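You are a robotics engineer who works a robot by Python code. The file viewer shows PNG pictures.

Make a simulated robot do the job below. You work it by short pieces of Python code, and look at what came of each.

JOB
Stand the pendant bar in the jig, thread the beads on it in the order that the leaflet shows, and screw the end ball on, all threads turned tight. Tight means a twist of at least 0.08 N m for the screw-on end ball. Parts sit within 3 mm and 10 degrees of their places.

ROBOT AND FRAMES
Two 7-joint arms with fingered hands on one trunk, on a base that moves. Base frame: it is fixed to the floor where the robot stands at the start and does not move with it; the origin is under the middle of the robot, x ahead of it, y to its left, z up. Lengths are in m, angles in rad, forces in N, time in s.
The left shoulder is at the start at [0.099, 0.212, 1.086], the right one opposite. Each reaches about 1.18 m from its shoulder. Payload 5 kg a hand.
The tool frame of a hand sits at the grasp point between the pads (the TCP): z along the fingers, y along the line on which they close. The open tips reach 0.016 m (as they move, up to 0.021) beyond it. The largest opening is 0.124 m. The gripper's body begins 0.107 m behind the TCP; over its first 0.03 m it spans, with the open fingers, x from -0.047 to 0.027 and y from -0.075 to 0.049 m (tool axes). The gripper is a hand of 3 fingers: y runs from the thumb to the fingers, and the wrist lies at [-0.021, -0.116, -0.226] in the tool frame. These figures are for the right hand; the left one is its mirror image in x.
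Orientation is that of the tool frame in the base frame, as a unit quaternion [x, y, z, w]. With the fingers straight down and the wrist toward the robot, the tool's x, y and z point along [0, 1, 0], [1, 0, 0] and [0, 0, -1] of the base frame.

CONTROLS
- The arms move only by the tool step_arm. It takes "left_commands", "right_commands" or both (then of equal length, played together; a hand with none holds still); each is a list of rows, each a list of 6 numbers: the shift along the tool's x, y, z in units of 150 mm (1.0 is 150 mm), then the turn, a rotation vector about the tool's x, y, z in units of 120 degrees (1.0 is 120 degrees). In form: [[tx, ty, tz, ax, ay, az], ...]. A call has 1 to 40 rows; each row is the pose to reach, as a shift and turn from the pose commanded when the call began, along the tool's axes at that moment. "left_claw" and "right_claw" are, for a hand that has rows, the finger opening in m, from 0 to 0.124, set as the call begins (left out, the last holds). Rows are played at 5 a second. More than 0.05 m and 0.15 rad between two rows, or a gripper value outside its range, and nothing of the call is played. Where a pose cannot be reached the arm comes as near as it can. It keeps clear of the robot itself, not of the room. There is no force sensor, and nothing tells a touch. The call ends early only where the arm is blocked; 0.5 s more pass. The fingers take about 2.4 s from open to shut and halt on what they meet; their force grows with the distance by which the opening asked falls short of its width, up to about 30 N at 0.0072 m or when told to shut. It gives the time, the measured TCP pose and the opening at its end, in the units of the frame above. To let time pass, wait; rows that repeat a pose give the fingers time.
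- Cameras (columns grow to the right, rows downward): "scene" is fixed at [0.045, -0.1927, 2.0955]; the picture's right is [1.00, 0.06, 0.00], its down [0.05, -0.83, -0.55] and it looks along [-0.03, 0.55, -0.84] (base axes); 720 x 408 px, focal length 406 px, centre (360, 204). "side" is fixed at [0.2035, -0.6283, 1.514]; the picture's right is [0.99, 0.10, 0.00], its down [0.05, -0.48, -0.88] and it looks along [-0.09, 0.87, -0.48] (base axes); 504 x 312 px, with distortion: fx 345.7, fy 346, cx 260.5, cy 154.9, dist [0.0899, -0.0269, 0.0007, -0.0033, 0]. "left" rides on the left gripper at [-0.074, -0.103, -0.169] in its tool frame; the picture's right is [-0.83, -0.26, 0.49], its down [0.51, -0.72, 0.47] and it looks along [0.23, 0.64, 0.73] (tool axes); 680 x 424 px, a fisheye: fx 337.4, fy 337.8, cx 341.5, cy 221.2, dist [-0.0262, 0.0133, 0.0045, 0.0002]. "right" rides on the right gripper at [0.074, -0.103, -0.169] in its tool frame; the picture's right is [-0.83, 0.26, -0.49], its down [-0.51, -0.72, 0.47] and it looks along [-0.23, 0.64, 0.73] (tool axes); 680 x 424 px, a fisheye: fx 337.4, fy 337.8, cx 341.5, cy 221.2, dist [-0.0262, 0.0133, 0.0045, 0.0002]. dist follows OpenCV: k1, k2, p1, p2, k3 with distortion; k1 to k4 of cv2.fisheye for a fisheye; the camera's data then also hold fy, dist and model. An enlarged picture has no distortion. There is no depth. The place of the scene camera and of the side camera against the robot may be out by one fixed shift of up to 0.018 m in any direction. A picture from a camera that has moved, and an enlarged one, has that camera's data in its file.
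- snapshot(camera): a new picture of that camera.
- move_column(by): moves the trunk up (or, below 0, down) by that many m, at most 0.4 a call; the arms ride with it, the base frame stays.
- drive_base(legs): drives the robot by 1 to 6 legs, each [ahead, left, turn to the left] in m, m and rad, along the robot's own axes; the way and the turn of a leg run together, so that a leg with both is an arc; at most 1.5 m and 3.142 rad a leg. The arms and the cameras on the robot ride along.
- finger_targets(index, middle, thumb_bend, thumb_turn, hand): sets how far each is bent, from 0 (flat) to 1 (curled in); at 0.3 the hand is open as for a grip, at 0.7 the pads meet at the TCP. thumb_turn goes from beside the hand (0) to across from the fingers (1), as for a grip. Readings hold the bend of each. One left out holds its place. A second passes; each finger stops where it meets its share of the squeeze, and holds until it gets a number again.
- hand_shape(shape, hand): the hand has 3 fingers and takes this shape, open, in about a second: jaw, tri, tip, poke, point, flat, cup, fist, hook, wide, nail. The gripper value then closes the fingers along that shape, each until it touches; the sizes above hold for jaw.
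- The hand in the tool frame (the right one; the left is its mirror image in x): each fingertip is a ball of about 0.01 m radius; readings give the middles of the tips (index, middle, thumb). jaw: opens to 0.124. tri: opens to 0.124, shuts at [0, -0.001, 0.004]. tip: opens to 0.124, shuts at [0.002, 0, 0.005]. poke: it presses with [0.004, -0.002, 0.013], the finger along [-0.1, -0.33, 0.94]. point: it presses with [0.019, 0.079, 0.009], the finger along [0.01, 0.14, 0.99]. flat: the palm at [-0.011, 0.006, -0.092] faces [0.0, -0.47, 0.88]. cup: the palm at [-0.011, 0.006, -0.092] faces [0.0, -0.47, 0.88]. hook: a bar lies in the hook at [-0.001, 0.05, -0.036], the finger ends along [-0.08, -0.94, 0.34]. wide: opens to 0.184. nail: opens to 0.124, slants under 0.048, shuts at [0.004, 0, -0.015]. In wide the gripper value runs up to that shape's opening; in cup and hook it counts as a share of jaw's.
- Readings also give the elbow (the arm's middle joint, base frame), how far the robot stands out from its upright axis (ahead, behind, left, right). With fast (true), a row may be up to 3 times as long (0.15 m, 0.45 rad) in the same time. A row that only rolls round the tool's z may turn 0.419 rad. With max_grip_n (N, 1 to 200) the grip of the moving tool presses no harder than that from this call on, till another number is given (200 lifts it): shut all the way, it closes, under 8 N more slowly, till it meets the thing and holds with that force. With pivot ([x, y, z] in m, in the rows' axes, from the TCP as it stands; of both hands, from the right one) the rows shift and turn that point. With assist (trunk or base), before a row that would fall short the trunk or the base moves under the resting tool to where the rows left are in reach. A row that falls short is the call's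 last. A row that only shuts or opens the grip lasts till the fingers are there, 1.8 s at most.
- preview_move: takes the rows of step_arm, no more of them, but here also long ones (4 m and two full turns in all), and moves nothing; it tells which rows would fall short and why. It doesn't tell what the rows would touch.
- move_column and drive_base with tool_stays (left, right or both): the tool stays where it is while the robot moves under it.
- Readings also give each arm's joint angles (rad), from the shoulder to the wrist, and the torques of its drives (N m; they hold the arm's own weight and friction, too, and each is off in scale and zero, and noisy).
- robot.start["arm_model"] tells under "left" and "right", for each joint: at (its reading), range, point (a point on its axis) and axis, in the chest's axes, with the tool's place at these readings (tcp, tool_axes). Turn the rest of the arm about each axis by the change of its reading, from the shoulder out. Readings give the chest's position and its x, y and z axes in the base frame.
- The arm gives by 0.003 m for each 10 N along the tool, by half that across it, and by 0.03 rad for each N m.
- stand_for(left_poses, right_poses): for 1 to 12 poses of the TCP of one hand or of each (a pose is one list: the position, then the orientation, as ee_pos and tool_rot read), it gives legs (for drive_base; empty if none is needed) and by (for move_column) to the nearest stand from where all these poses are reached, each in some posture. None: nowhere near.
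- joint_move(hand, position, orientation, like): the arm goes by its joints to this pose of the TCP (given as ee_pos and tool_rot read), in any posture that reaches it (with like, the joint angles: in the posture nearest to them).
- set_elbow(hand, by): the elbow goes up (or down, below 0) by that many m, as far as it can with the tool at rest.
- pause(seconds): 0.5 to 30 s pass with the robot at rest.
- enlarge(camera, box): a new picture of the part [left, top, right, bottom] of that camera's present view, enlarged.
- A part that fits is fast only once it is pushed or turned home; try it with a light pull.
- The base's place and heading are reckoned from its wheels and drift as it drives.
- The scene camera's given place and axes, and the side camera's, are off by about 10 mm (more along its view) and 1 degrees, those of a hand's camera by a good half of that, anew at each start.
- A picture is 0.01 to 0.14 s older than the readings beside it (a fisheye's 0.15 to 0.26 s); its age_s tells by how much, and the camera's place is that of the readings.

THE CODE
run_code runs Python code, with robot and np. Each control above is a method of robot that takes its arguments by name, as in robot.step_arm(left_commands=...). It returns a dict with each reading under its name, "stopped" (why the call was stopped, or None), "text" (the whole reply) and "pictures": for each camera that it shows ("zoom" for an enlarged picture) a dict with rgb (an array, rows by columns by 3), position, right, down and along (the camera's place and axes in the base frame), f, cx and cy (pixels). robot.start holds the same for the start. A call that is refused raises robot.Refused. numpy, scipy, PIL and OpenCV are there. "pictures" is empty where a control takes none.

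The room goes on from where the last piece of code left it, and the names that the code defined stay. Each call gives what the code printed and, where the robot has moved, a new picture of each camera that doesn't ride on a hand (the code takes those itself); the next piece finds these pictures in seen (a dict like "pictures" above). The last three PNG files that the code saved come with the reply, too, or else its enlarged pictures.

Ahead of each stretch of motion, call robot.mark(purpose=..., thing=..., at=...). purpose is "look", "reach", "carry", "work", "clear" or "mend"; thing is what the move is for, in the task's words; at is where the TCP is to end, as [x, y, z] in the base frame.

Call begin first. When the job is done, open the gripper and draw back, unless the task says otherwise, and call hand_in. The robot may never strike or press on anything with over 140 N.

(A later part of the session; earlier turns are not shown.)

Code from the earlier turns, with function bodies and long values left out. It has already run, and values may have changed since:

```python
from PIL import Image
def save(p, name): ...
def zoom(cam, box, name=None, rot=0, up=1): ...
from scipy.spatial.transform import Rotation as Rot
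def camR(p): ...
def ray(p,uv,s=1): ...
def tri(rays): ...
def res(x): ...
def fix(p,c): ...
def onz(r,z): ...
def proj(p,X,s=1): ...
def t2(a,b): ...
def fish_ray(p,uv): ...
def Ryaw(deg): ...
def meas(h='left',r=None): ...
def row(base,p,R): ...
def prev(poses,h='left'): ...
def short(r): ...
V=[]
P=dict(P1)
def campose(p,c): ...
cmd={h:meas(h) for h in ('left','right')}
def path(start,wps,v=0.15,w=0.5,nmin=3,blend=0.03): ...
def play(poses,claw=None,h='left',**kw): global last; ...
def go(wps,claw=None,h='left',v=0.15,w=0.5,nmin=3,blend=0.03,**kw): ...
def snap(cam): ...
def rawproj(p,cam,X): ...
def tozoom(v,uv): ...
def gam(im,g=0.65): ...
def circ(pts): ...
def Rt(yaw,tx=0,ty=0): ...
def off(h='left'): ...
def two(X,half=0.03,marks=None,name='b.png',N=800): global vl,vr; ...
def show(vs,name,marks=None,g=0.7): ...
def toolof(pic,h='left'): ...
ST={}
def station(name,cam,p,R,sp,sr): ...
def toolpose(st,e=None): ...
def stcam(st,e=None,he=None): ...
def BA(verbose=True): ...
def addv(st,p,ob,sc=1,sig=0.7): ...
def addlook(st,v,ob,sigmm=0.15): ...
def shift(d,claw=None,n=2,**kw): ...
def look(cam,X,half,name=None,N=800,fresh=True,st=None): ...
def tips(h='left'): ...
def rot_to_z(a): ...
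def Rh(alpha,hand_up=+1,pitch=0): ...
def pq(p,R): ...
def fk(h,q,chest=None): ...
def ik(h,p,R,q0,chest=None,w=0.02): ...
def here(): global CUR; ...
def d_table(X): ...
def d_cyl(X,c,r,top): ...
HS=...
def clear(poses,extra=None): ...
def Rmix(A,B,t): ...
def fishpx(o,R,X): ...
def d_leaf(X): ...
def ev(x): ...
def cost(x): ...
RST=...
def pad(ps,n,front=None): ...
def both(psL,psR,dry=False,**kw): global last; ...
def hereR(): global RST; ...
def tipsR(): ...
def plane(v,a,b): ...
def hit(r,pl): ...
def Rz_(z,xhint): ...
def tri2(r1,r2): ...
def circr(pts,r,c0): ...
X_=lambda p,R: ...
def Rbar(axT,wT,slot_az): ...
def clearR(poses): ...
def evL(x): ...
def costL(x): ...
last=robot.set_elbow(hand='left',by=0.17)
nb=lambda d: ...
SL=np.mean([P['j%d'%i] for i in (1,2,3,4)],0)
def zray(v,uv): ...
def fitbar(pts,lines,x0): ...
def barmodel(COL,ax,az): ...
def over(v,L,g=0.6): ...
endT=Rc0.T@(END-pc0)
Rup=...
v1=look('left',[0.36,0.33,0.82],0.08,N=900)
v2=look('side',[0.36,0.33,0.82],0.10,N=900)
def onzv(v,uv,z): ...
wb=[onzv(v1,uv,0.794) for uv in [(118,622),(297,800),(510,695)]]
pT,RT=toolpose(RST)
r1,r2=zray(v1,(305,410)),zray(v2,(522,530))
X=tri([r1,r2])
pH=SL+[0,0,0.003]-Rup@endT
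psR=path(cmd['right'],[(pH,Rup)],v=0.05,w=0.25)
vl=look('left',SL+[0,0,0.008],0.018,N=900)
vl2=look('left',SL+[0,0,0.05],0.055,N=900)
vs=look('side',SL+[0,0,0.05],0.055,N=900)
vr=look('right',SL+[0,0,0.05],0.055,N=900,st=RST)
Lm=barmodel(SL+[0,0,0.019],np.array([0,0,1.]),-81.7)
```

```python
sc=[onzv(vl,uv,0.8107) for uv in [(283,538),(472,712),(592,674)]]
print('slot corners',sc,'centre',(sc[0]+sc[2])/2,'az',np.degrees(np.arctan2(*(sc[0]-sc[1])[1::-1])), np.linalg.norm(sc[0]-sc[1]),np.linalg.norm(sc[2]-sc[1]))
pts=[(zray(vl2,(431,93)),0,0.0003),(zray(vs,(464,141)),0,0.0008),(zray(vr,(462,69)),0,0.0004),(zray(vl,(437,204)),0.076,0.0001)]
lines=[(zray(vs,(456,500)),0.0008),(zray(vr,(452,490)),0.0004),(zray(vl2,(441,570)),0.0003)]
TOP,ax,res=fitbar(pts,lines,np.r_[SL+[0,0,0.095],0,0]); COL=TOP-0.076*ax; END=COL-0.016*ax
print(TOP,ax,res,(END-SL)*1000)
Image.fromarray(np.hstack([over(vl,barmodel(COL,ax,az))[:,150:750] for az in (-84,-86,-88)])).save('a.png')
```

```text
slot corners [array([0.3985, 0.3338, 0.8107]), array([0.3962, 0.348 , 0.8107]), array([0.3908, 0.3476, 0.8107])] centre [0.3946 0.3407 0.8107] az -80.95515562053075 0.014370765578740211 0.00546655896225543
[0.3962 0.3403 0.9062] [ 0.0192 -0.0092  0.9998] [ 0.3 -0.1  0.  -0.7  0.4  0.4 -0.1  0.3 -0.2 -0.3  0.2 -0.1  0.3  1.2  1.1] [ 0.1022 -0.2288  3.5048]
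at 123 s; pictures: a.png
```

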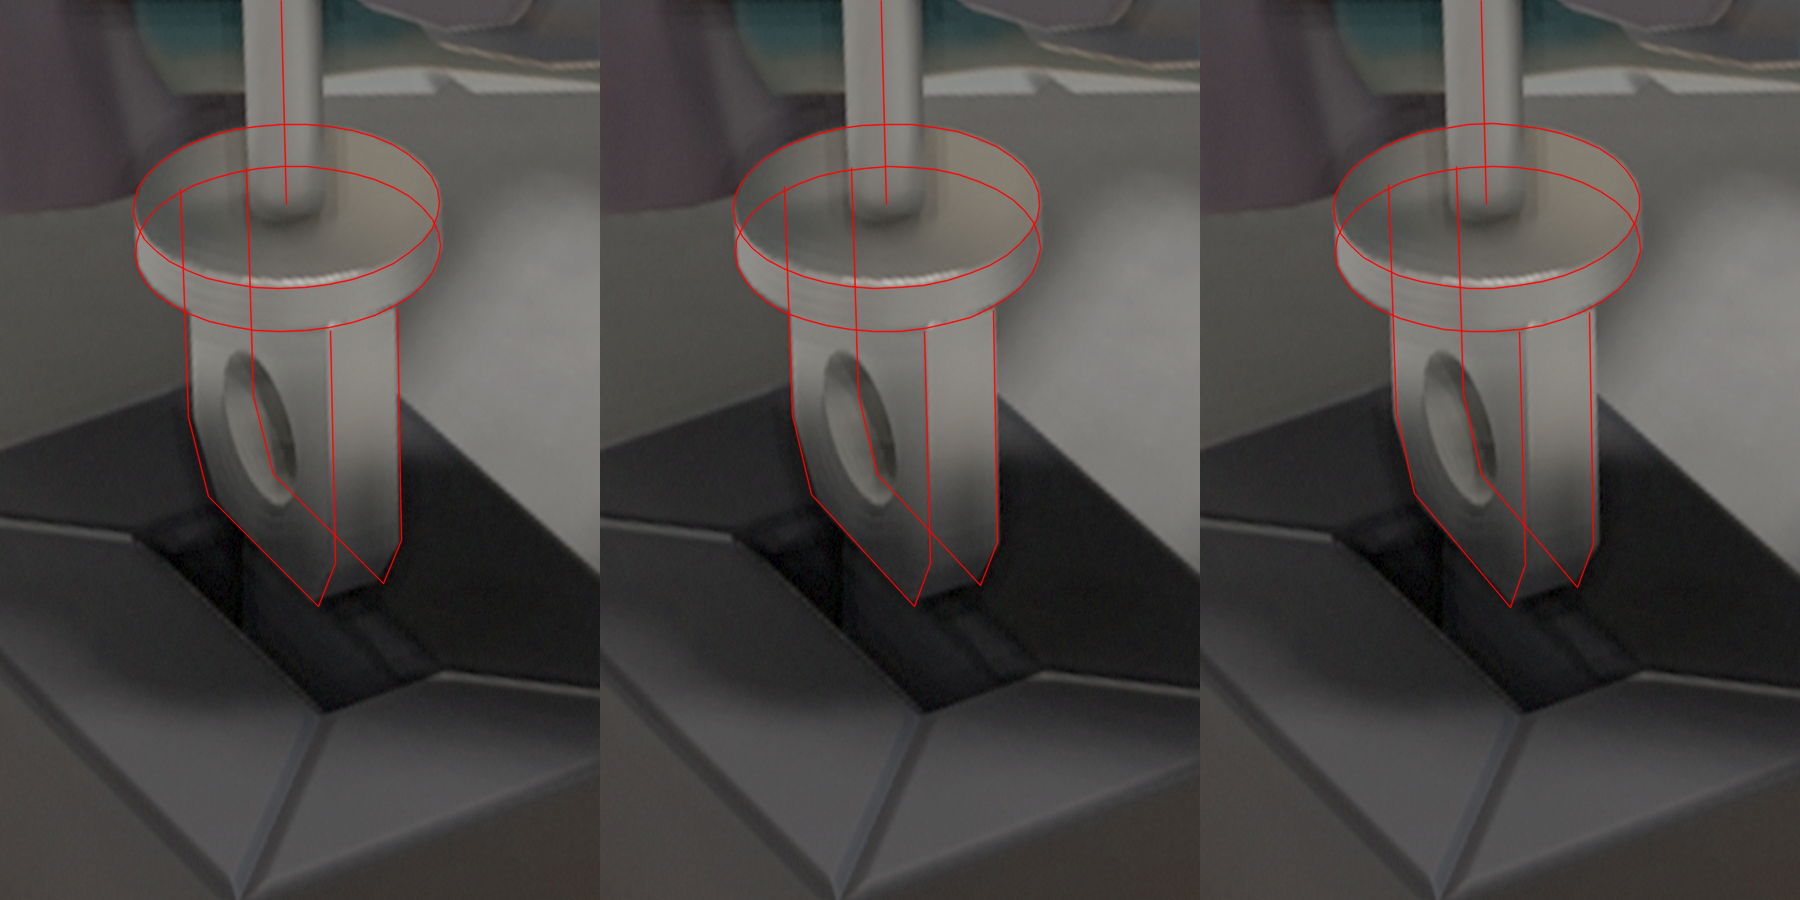

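```python
pc0,Rc0=cmd['right']
endT=Rc0.T@(END-pc0); colT=Rc0.T@(COL-pc0); axT=Rc0.T@ax
SLv=np.array([0.39455,0.3409,0.8107])
a_t=np.array([0.012,0.002,1]); a_t/=np.linalg.norm(a_t)
Rin=rot_to_z(a_t).T@Rot.from_euler('z',3.5,degrees=True).as_matrix()@rot_to_z(ax)@Rc0
rows=[]
for hz,t in [(0.0028,0.5),(0.0012,1),(-0.001,1),(-0.004,1),(-0.007,1),(-0.010,1),(-0.0125,1),(-0.014,1),(-0.014,1),(-0.014,1)]:
    Rr=Rmix(Rc0,Rin,t); e=END[:2]*(1-t)+SLv[:2]*t+a_t[:2]*min(hz,0)*0.5
    rows.append((np.r_[e,SL[2]+hz]-Rr@endT,Rr))
robot.mark(purpose='carry',thing='pendant bar',at=[float(x) for x in rows[-1][0]])
tq0=np.array(last['right_joint torques'])
play(rows,h='right')
print(np.array(last['right_joint torques'])-tq0)
hereR()
vl=look('left',SL+[0,0,0.004],0.018,N=900)
vl2=look('left',SL+[0,0,0.035],0.055,N=900)
Lm=barmodel(SLv+[0,0,0.002],np.array([0,0,1.]),-81.7)
Image.fromarray(np.hstack([over(vl,Lm[:2]),over(vl2,Lm[:2]+Lm[-1:])])).save('a.png')
```

```text
t 125.3 stopped None pos [0.3992 0.3456 0.8269] err mm [-1.287   0.4726  0.4142] rot err mrad [-0.2495 -0.3212 -2.1247] gap 0.0 tips [[0.0066, 0.0073, -0.0152], [-0.0129, -0.0042, -0.0683], [0.0031, -0.0093, -0.0177]]
[-2.57 -0.49 -0.97 -0.19  0.48  0.03 -0.05]
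R55 tool at [0.4    0.3456 0.8261] read-cmd [-0.8029  0.6654 -0.5582]
at 125 s; pictures: scene, side, a.png
```

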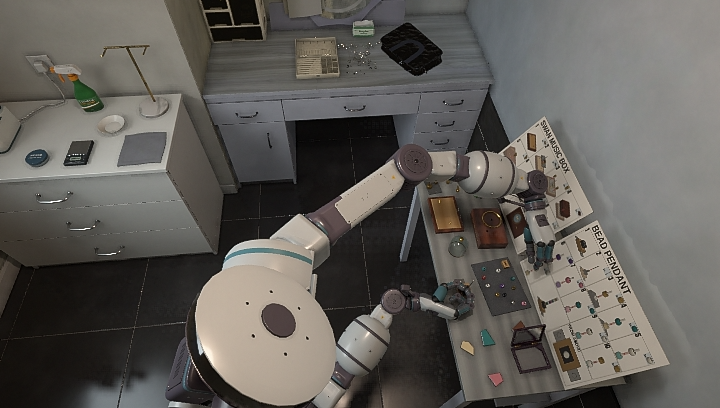

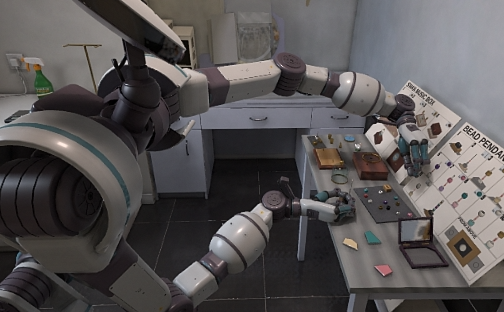

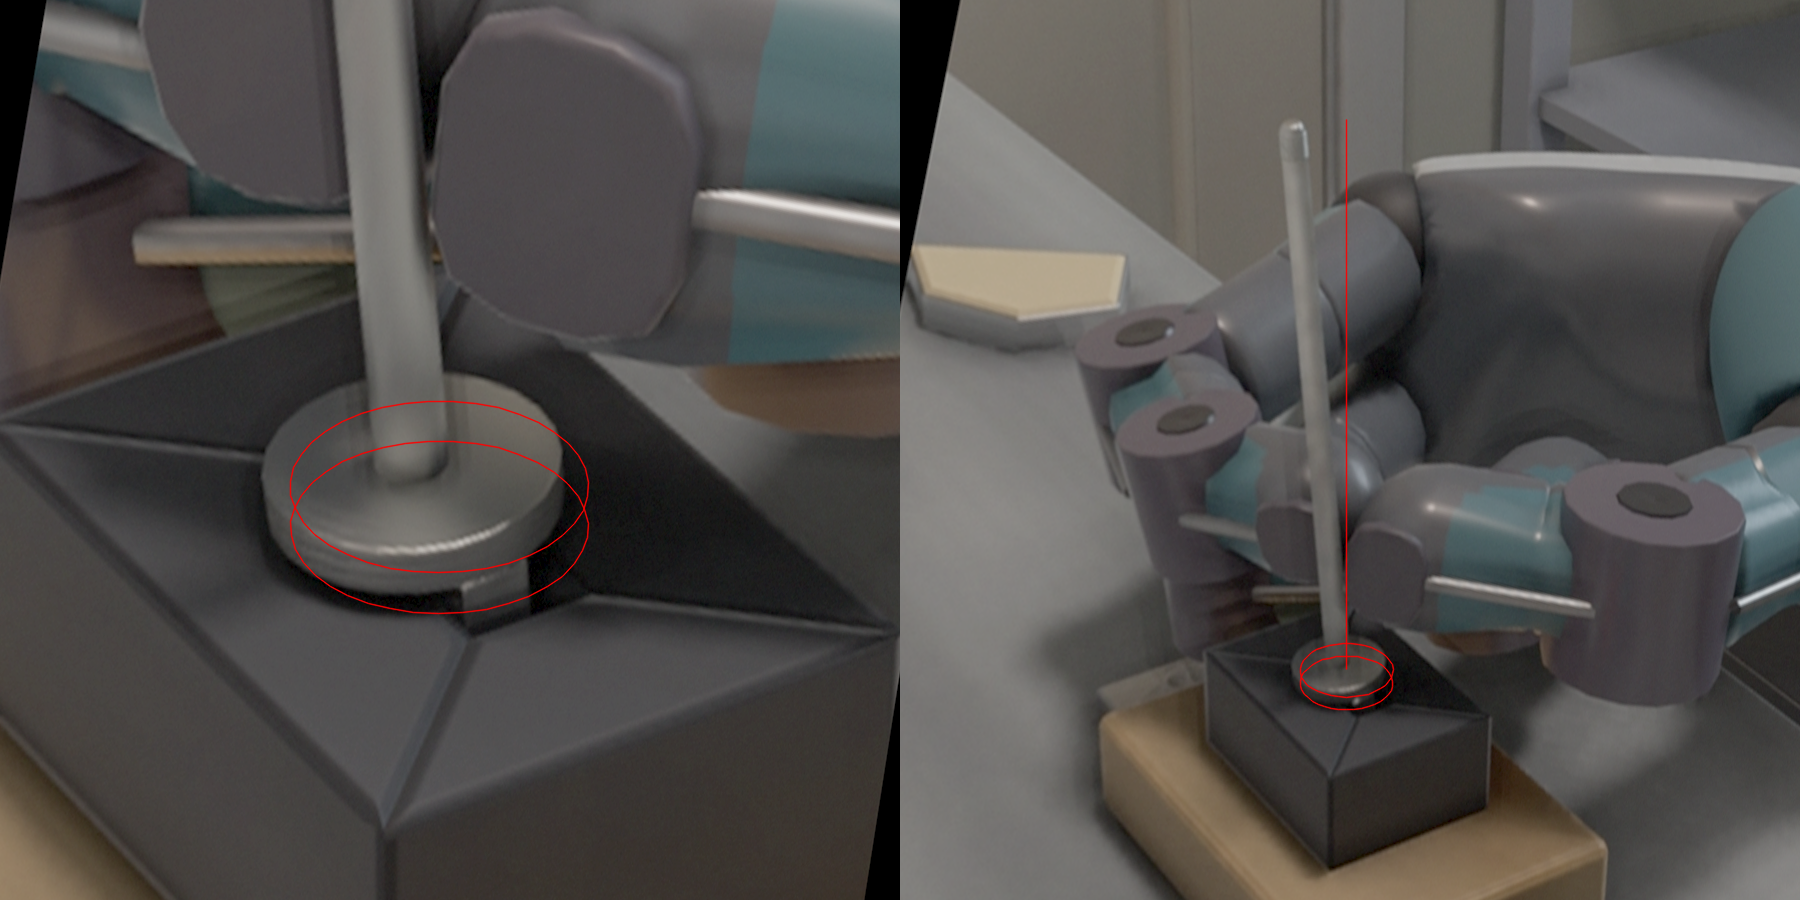

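```python
vs=look('side',SL+[0,0,0.035],0.055,N=900)
vr=look('right',SL+[0,0,0.035],0.055,N=900,st=RST)
Image.fromarray(np.hstack([over(vs,Lm[:2]+Lm[-1:]),over(vr,Lm[:2]+Lm[-1:])])).save('b.png')
```

```text
at 125 s; pictures: b.png
```

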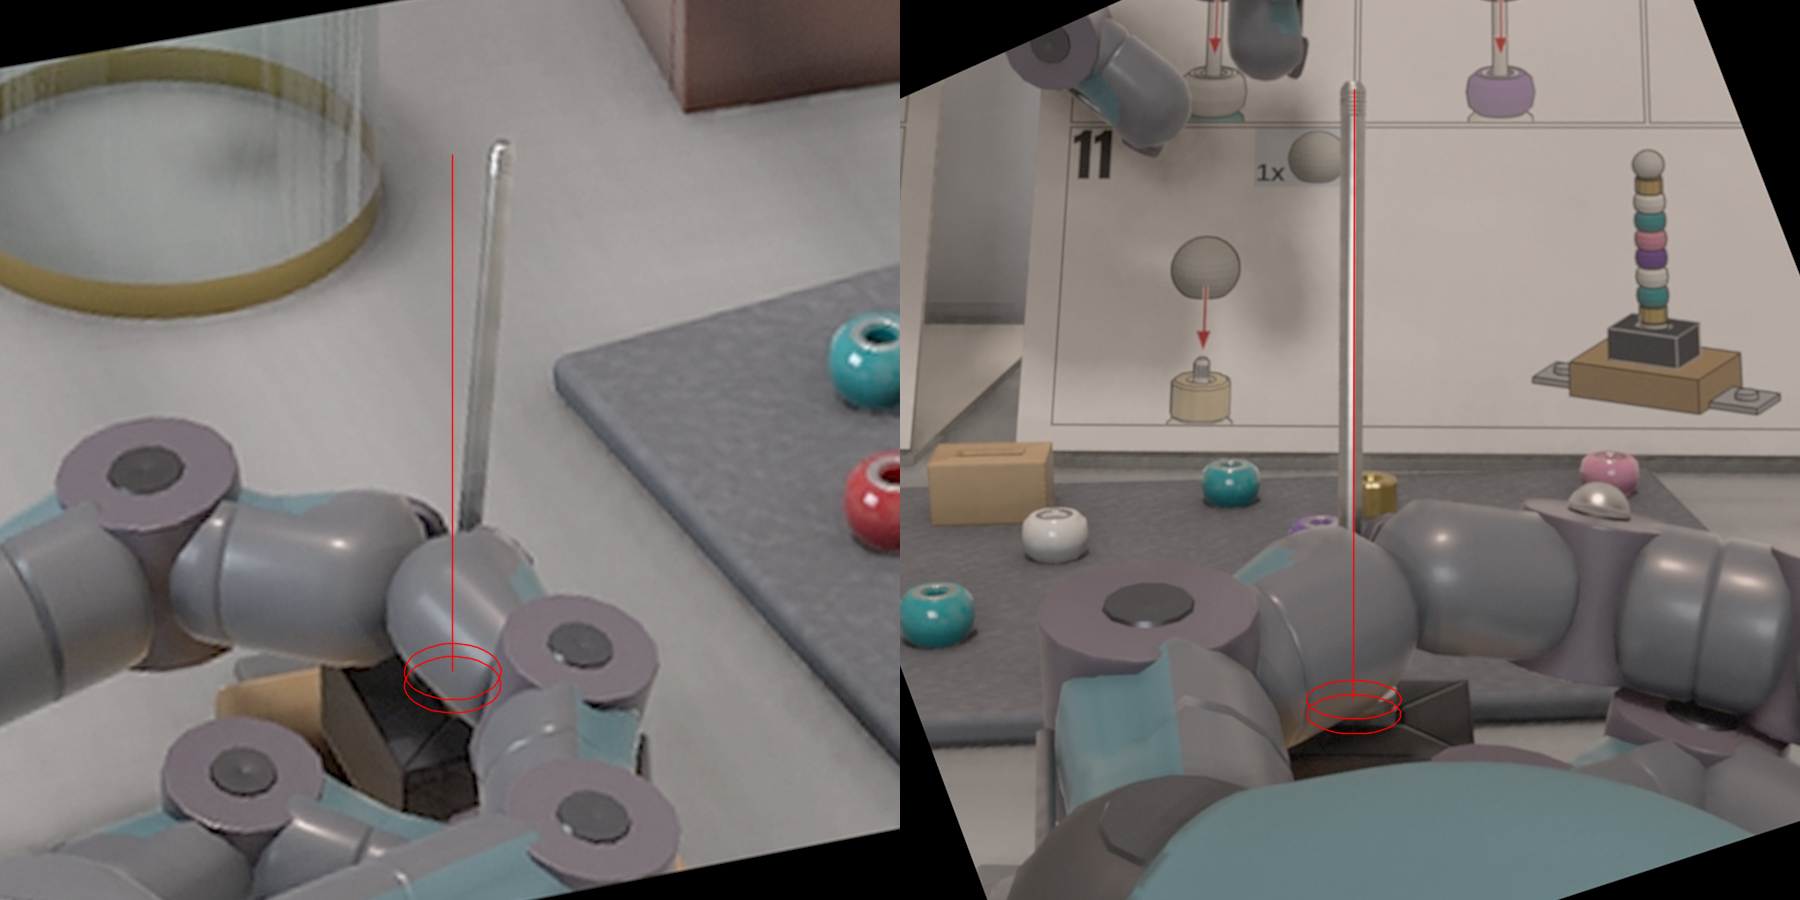

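```python
pts=[(zray(vl2,(393,125)),0,0.0003),(zray(vs,(502,143)),0,0.0008),(zray(vr,(453,83)),0,0.0004),(zray(vl,(411,464)),0.076,0.0001)]
lines=[(zray(vs,(471,520)),0.0008),(zray(vr,(450,520)),0.0004),(zray(vl2,(429,570)),0.0003)]
TOP,ax,res=fitbar(pts,lines,np.r_[SL+[0,0,0.08],0,0]); COL=TOP-0.076*ax; END=COL-0.016*ax
print(TOP,ax,res,(END-SLv)*1000,(COL-SLv)*1000)
pc0,Rc0=cmd['right']
print('in tool: before',endT*1000,colT*1000,'now',Rc0.T@(END-pc0)*1000,Rc0.T@(COL-pc0)*1000)
pin=COL+0.019*ax; dxy=SLv[:2]-pin[:2]; print(dxy*1000)
tgt=pc0+np.r_[dxy,-0.0017]
robot.mark(purpose='work',thing='pendant bar',at=[float(x) for x in tgt])
tq0=np.array(last['right_joint torques'])
play([(pc0+np.r_[dxy*0.6,-0.0003],Rc0),(pc0+np.r_[dxy,-0.0009],Rc0),(tgt,Rc0),(tgt,Rc0),(tgt,Rc0)],h='right')
print(np.array(last['right_joint torques'])-tq0)
hereR()
vl=look('left',SL+[0,0,0.004],0.018,N=900)
vl2=look('left',SL+[0,0,0.035],0.055,N=900)
Image.fromarray(np.hstack([over(vl,Lm[:2]),over(vl2,Lm[:2]+Lm[-1:])])).save('a.png')
```

```text
[0.4015 0.3423 0.8896] [0.0769 0.0214 0.9968] [-0.2 -0.1  0.3 -1.   0.7  0.7 -0.2  1.1 -0.1 -0.4  0.1  0.1  0.5  1.9  0.5] [ -0.1041  -0.5773 -12.7845] [ 1.126  -0.2348  3.1645]
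in tool: before [-28.8335   2.4852 -10.2896] [-13.0083   0.9229  -8.5222] now [-27.5165   2.7723 -10.5354] [-11.7965   1.6412  -7.7784]
[-2.5868 -0.1719]
t 126.4 stopped None pos [0.3985 0.3448 0.8262] err mm [ 0.5998 -0.1555  1.4142] rot err mrad [-4.3282  2.4749  1.2029] gap 0.0 tips [[0.0062, 0.0067, -0.0145], [-0.0129, -0.0042, -0.0683], [0.0031, -0.0093, -0.0177]]
[-3.81  0.68 -0.97 -0.65  0.32 -0.08  0.  ]
R56 tool at [0.3983 0.3449 0.8253] read-cmd [ 0.5358 -0.0553  0.8128]
at 126 s; pictures: scene, side, a.png
```

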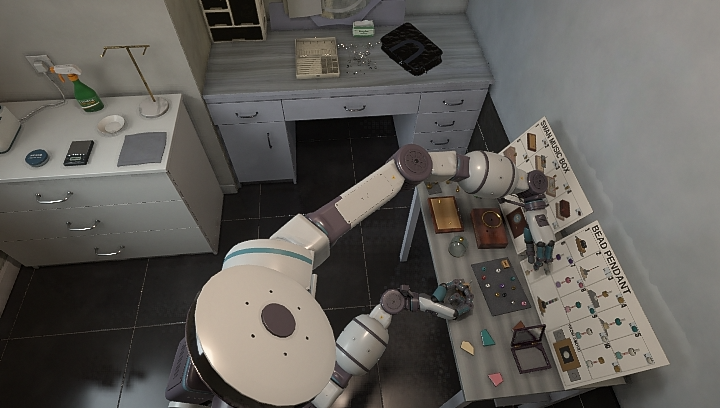

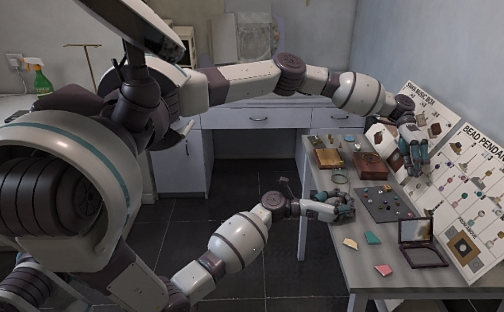

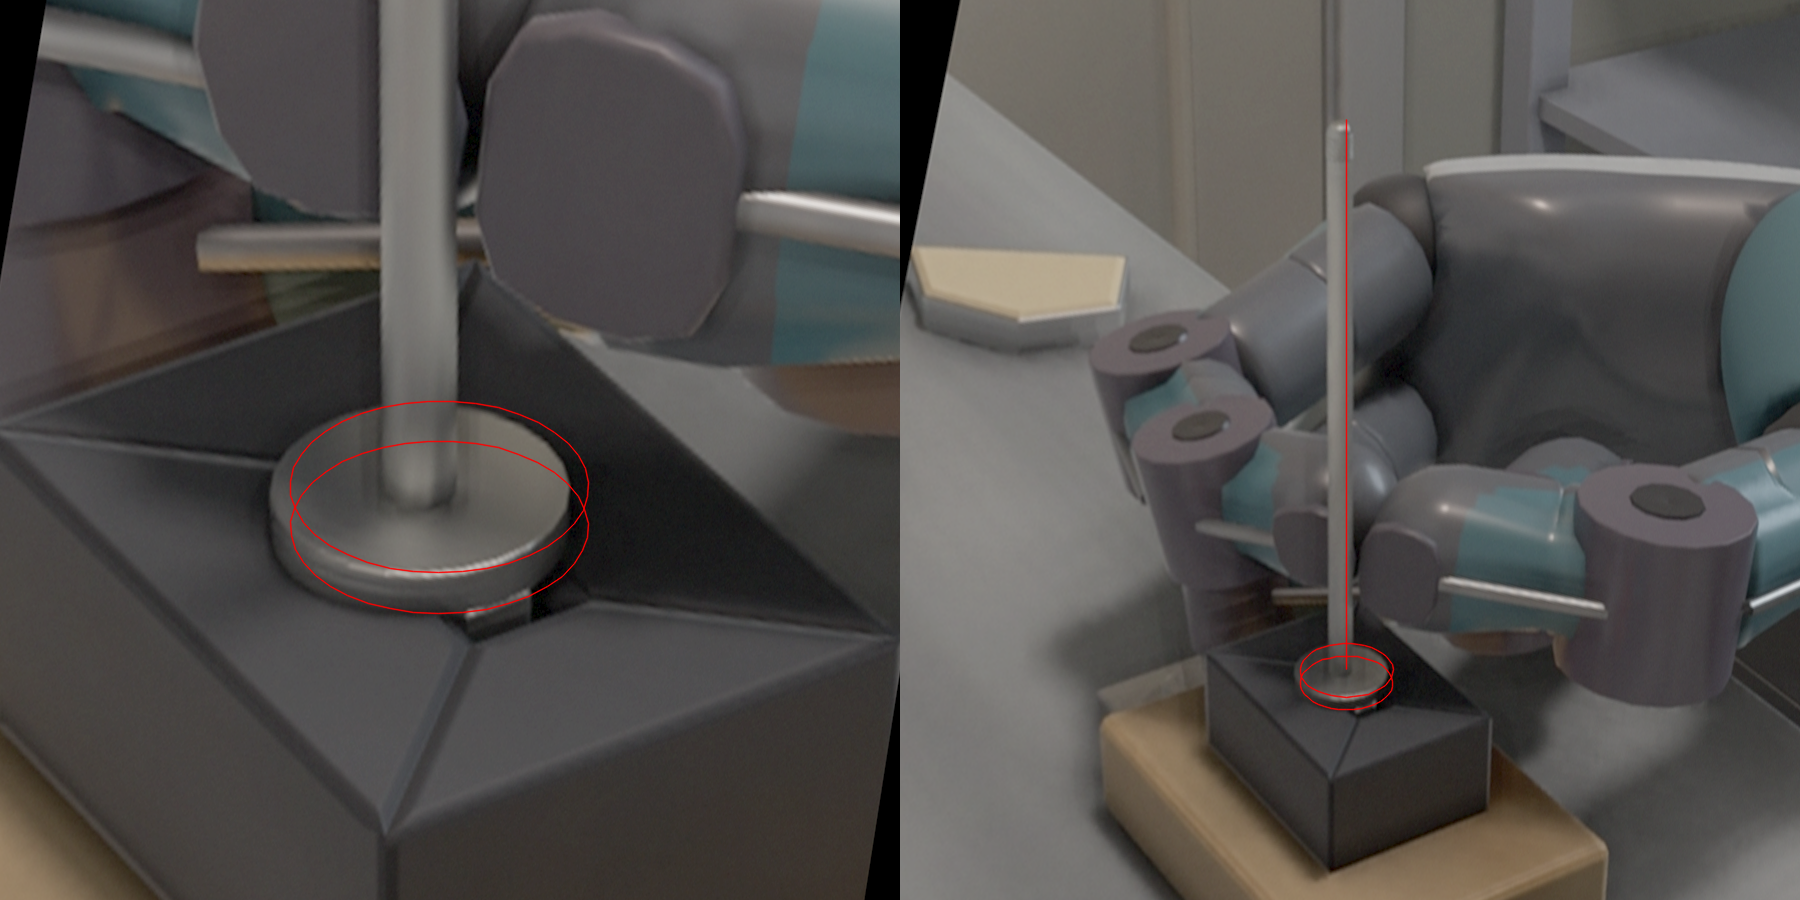

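```python
pc0,Rc0=cmd['right']
bk=Rc0[:,2].copy(); bk[2]=0; bk/=np.linalg.norm(bk)
pObs=pc0-0.10*bk+[0,0,0.008]
robot.mark(purpose='clear',thing='pendant bar',at=[float(x) for x in pObs])
ps=[(pc0,Rc0),(pc0+[0,0,0.0005],Rc0)]+path((pc0+[0,0,0.0005],Rc0),[(pObs,Rc0)],v=0.12)
print(prev(ps,'right')['text'])
play(ps+[ps[-1]]*2,claw=0.024,h='right')
hereR()
vl=look('left',SL+[0,0,0.004],0.018,N=900)
vl2=look('left',SL+[0,0,0.035],0.055,N=900)
vs=look('side',SL+[0,0,0.035],0.055,N=900)
vr=look('right',SL+[0,0,0.035],0.055,N=900,st=RST)
Image.fromarray(np.hstack([over(vl,Lm[:2]),over(vl2,Lm[:2]+Lm[-1:])])).save('a.png')
Image.fromarray(np.hstack([over(vs,Lm[:2]+Lm[-1:]),over(vr,Lm[:2]+Lm[-1:])])).save('b.png')
```

```text
every row is in reach
right fingertips at the last pose, as now bent (base frame): [[0.314, 0.266, 0.836], [0.266, 0.244, 0.813], [0.302, 0.277, 0.835]]
t 129.3 stopped None pos [0.3186 0.2835 0.8323] err mm [-1.9552  1.9302 -0.4858] rot err mrad [ 0.6507  1.3489 -0.1854] gap 0.025 tips [[0.0041, 0.0222, -0.0142], [-0.0135, -0.0045, -0.0569], [0.0021, -0.0233, -0.0174]]
R57 tool at [0.3192 0.2832 0.8324] read-cmd [-2.0721  2.4329 -0.5272]
at 129 s; pictures: scene, side, a.png, b.png
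```

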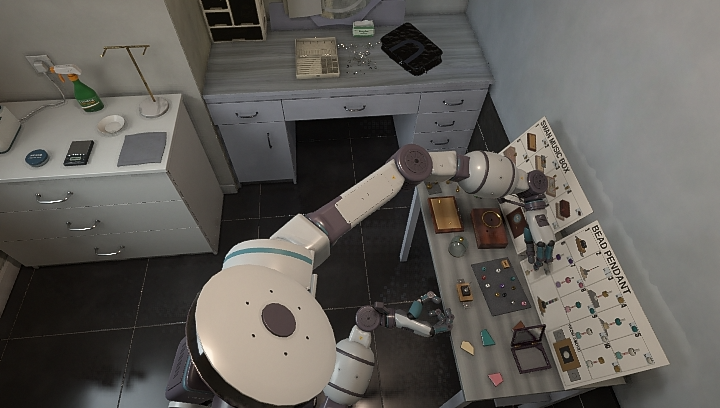

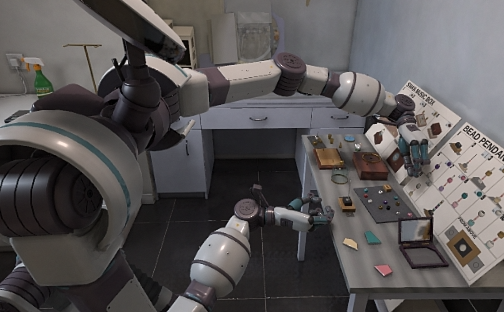

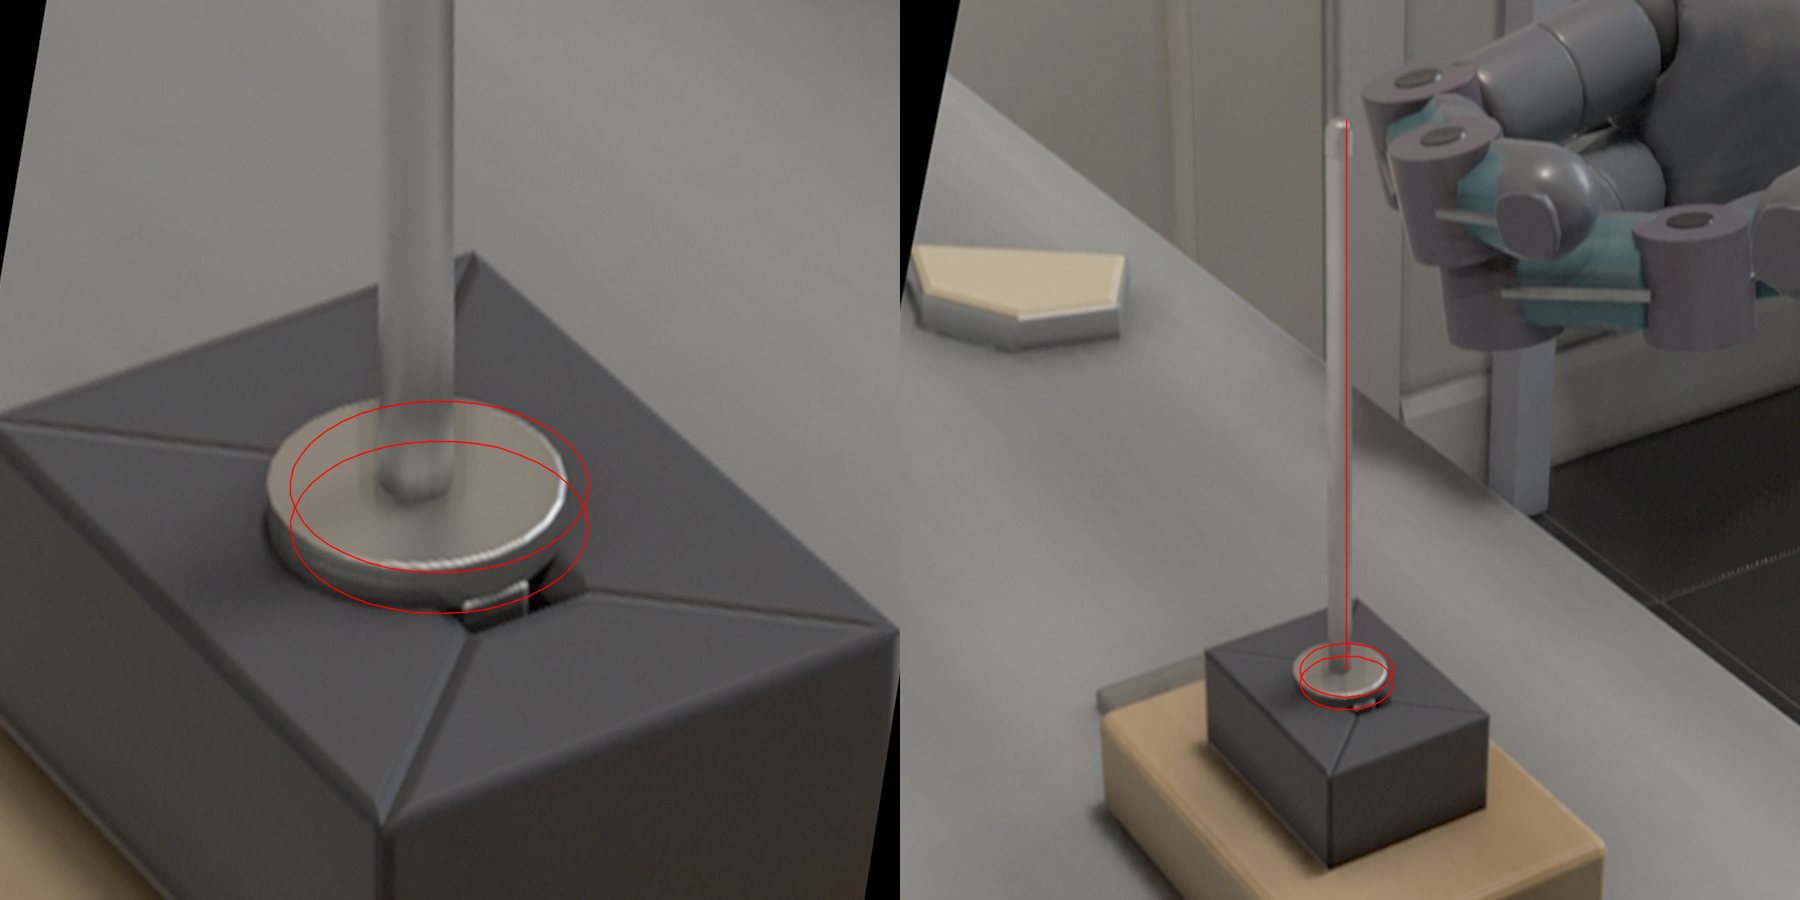

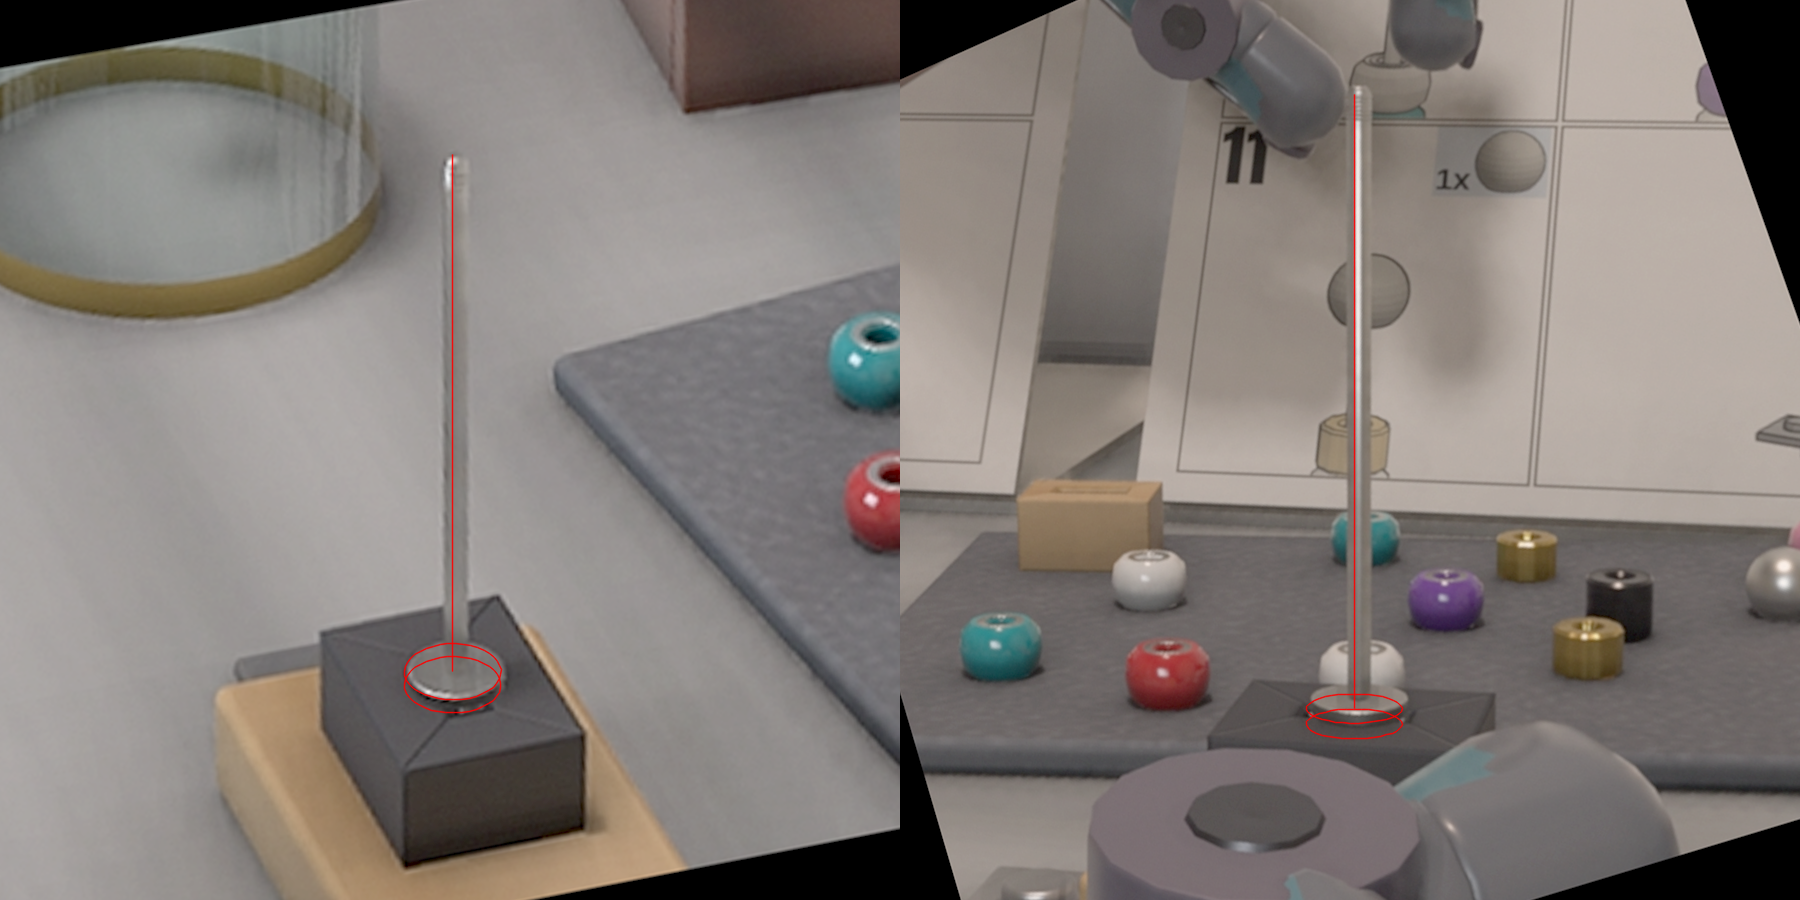

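```python
BN=['goldA','goldB','tealA','tealB','whiteA','whiteB','purple','pink','red','black']
for n in BN+['ball']: print(n,P['n_'+n])
mk=[P['n_'+n] for n in BN+['ball']]
vrA=look('right',[0.49,0.39,0.79],0.06,N=900,st=RST)
vrB=look('right',[0.54,0.33,0.79],0.06,N=900,st=RST)
show([vrA,vrB],'a.png',mk,g=0.7)
vlA=look('left',[0.49,0.39,0.79],0.06,N=900)
vlB=look('left',[0.545,0.335,0.79],0.06,N=900)
show([vlA,vlB],'b.png',mk,g=0.7)
print([ (v['st'],list(v['obs'])) for v in V[-8:]])
```

```text
goldA [0.5626 0.3651 0.7937]
goldB [0.5033 0.338  0.7939]
tealA [0.4711 0.431  0.7945]
tealB [0.5644 0.3988 0.7948]
whiteA [0.4749 0.3686 0.795 ]
whiteB [0.5202 0.426  0.7945]
purple [0.5246 0.3697 0.7946]
pink [0.5877 0.3116 0.7948]
red [0.4656 0.3984 0.7946]
black [0.5271 0.3387 0.797 ]
ball [0.5517 0.3134 0.7909]
[('L52', ['n_pink', 'n_ball', 'n_black', 'n_goldB', 'n_whiteA', 'n_red', 'n_purple', 'n_goldA', 'n_tealB', 'n_whiteB', 'n_tealA', 'n_m1', 'n_m2', 'n_m3', 'n_m4', 'sc1']), ('side', ['n_tealA', 'n_red', 'n_whiteA', 'n_whiteB', 'n_tealB', 'n_purple', 'n_goldA', 'n_goldB', 'n_black', 'n_ball', 'n_pink', 'n_m1', 'n_m4', 'sc2', 'g1']), ('scene', ['n_tealA', 'n_red', 'n_whiteA', 'n_whiteB', 'n_tealB', 'n_purple', 'n_goldA', 'n_goldB', 'n_black', 'n_ball', 'n_pink', 'n_m1', 'n_m2', 'n_m3', 'n_m4']), ('L52', ['j3', 'j4', 'j1', 'j2']), ('L52', ['d_top']), ('side', ['d_top']), ('scene', ['d_top']), ('R53', ['d_top', 'n_tealB', 'n_goldA', 'n_pink', 'n_purple', 'n_black', 'n_red'])]
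at 129 s; pictures: a.png, b.png
```

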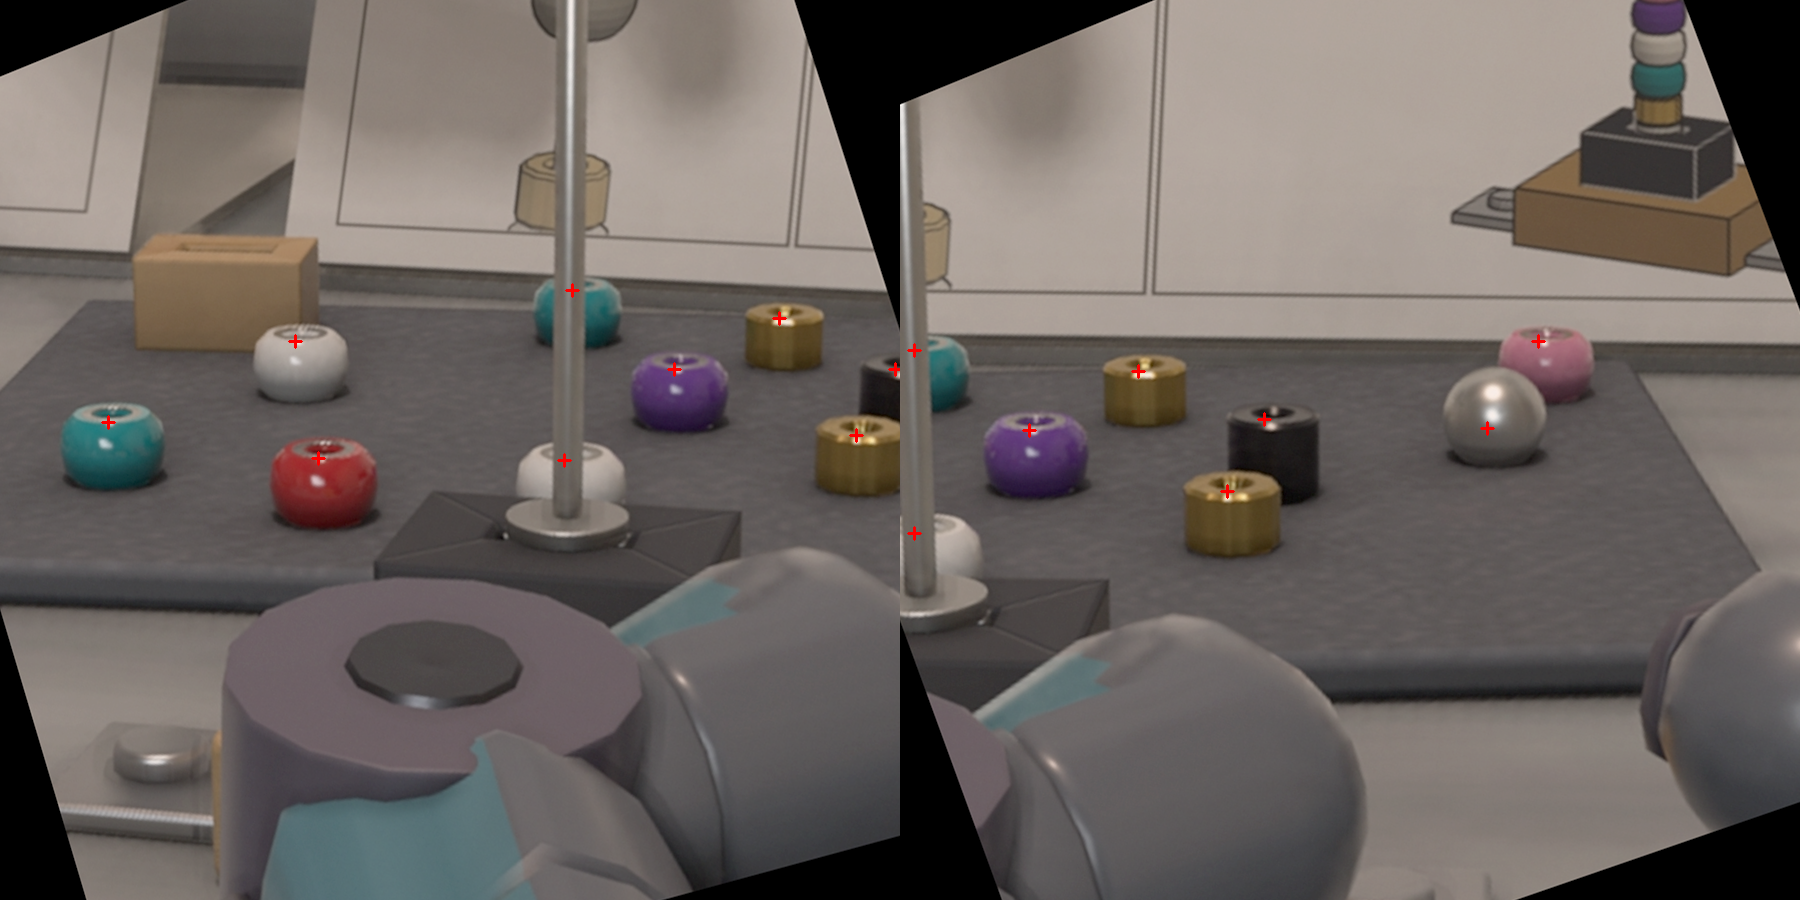

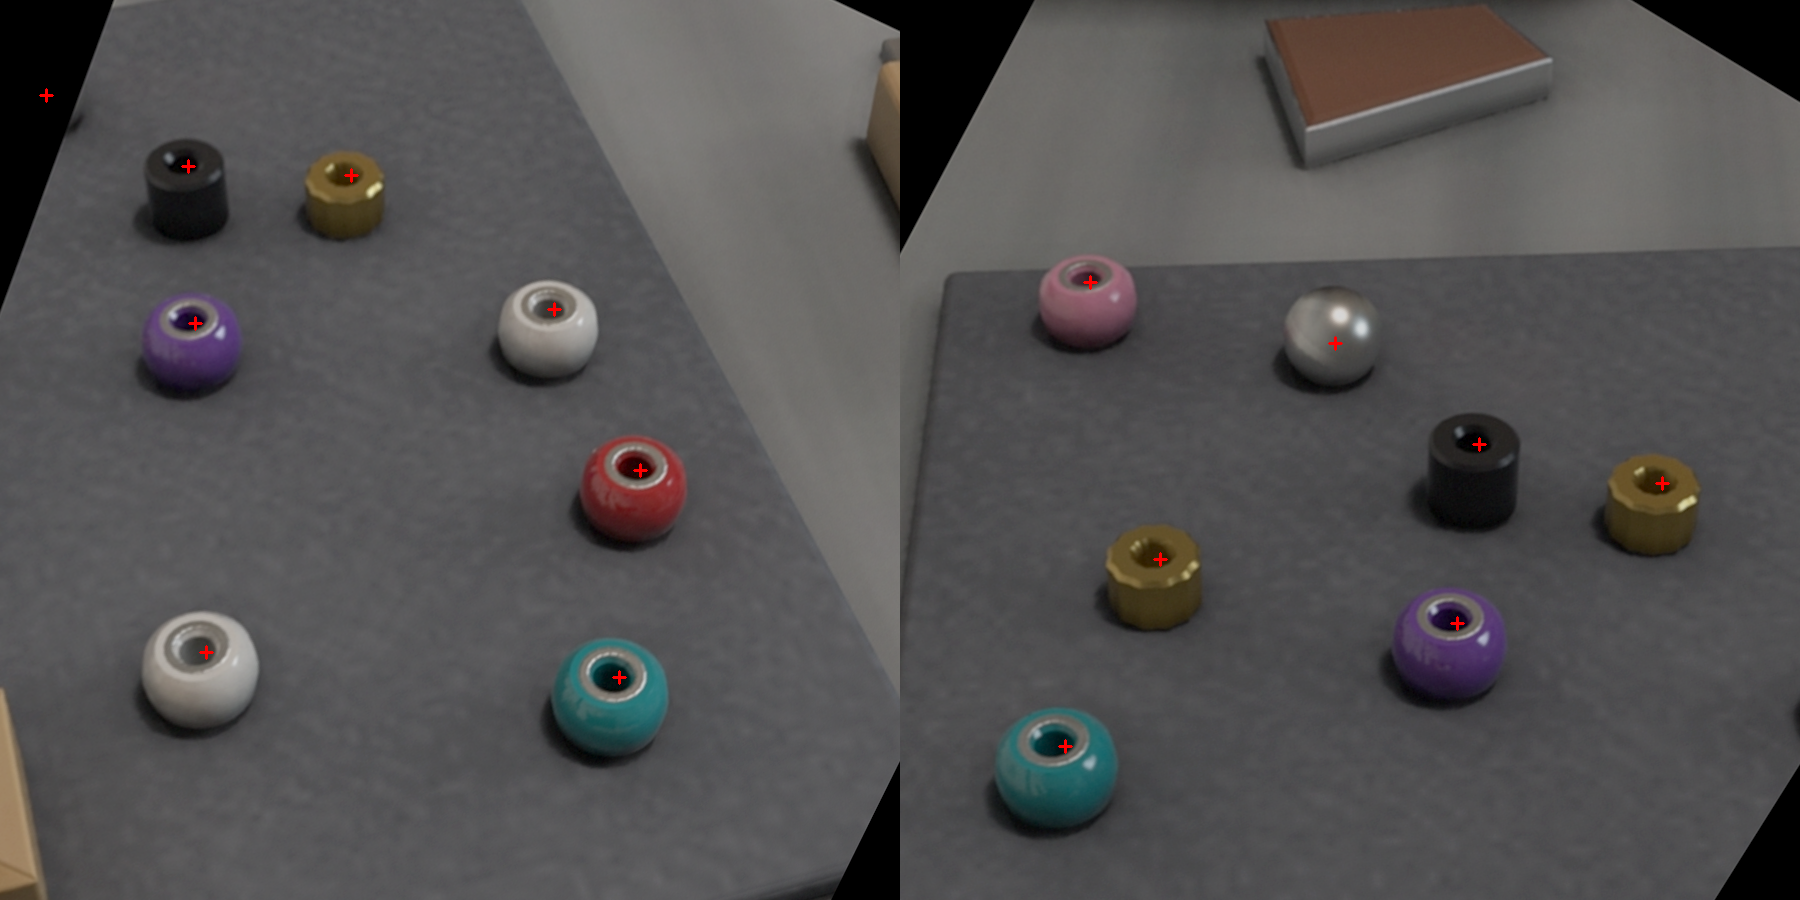

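```python
here()
addlook(CUR,vlA,{'n_black':(184,161),'n_goldB':(344,172),'n_purple':(189,319),'n_whiteA':(548,305),'n_red':(636,466),'n_whiteB':(198,647),'n_tealA':(613,674)})
addlook(CUR,vlB,{'n_pink':(186,277),'n_ball':(433,337),'n_black':(573,439),'n_goldB':(754,478),'n_goldA':(253,554),'n_purple':(550,617),'n_tealB':(154,741)})
addlook(CUR,vl2,{'rodtip':(439,122),'j3':(305,651),'j2':(431,778),'j1':(588,715),'j4':(457,600),'colc':(441,666)})
addlook(RST,vrA,{'n_tealA':(112,412),'n_red':(324,447),'n_whiteB':(301,331),'n_purple':(680,360),'n_goldA':(785,312),'n_whiteA':(571,451),'n_tealB':(577,283),'colc':(567,517)},0.2)
addlook(RST,vrB,{'n_goldA':(245,363),'n_purple':(136,420),'n_black':(374,412),'n_goldB':(332,482),'n_ball':(594,417),'n_pink':(646,333)},0.2)
addlook(RST,vr,{'rodtip':(461,88),'j2':(353,682),'j3':(595,695),'j1':(311,741),'colc':(459,699)},0.2)
addlook('side',vs,{'rodtip':(456,159),'j1':(321,632),'j2':(499,597),'j3':(584,735),'j4':(405,767),'colc':(455,676)},0.4)
BA(False)
for n in BN+['ball']: print(n,P['n_'+n])
for n in ['rodtip','colc','j1','j2','j3','j4']: print(n,P[n])
for n in (CUR,RST,'side'): print(n,ST[n]['e']*1000)
for v,obs in [(vrA,'n_tealA'),(vrB,'n_pink')]:
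    pass
def rproj(v,X):
    o,R=stcam(v['st']); q=(np.array(X)-o)@R; z=v['z']; uz=np.array([q[0]/q[2]*z['f']+z['cx']-.5,q[1]/q[2]*z['f']+z['cy']-.5,1]); w=np.linalg.inv(v['H'])@uz; return w[:2]/w[2]+.5
print(rproj(vr,P['rodtip']),rproj(vs,P['rodtip']),rproj(vrB,P['n_pink']),rproj(vrA,P['n_tealA']))
print(HS.round(3))
```

```text
L58 tool at [0.6072 0.4157 0.8876] read-cmd [-0.8521 -2.3643 -0.266 ]
goldA [0.563  0.3648 0.7936]
goldB [0.5037 0.3379 0.794 ]
tealA [0.4712 0.431  0.7947]
tealB [0.565  0.3987 0.7947]
whiteA [0.4751 0.3683 0.7951]
whiteB [0.5204 0.4258 0.7948]
purple [0.5248 0.3694 0.7947]
pink [0.5879 0.3112 0.7948]
red [0.4656 0.3982 0.7948]
black [0.5274 0.3382 0.7969]
ball [0.5516 0.313  0.7911]
rodtip [0.3948 0.3408 0.8882]
colc [0.3946 0.3407 0.813 ]
j1 [0.3804 0.3551 0.8107]
j2 [0.4037 0.3584 0.8105]
j3 [0.4084 0.3272 0.8107]
j4 [0.385  0.324  0.8107]
L58 [-0.2951 -0.111  -0.5949  0.0879  0.2044  0.3113]
R57 [ 0.1511  0.4495 -0.6507 -0.4414  0.4566  0.3845]
side [ -1.9289   9.5842  -4.1225 -13.1991  -6.9335   5.3012]
[460.6412  88.8452] [455.2259 158.2869] [645.5839 333.1452] [112.3297 412.4311]
[[-0.004  0.009 -0.015  0.011]
 [-0.003 -0.01  -0.016  0.012]
 [-0.004  0.028 -0.028  0.014]
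 [-0.004  0.045 -0.05   0.015]
 [-0.004  0.05  -0.09   0.018]
 [ 0.02   0.05  -0.09   0.018]
 [ 0.02   0.03  -0.045  0.016]
 [ 0.    -0.033 -0.028  0.015]
 [ 0.    -0.048 -0.06   0.018]
 [ 0.    -0.048 -0.1    0.027]
 [ 0.008  0.    -0.12   0.038]
 [ 0.01  -0.05  -0.15   0.04 ]
 [ 0.018 -0.085 -0.185  0.05 ]
 [ 0.021 -0.116 -0.226  0.07 ]
 [-0.08  -0.11  -0.18   0.03 ]]
at 129 s; pictures: none, as the robot has not moved
```

```python
pT,RT=toolpose(RST); c_=pT+RT@[0,0,-0.03]
w1=look('left',c_,0.07,N=900); w2=look('side',c_,0.07,N=900); w3=look('scene',c_,0.07,N=900)
show([w1,w2],'a.png',tipsR(),g=0.6)
```

```text
at 129 s; pictures: a.png
```

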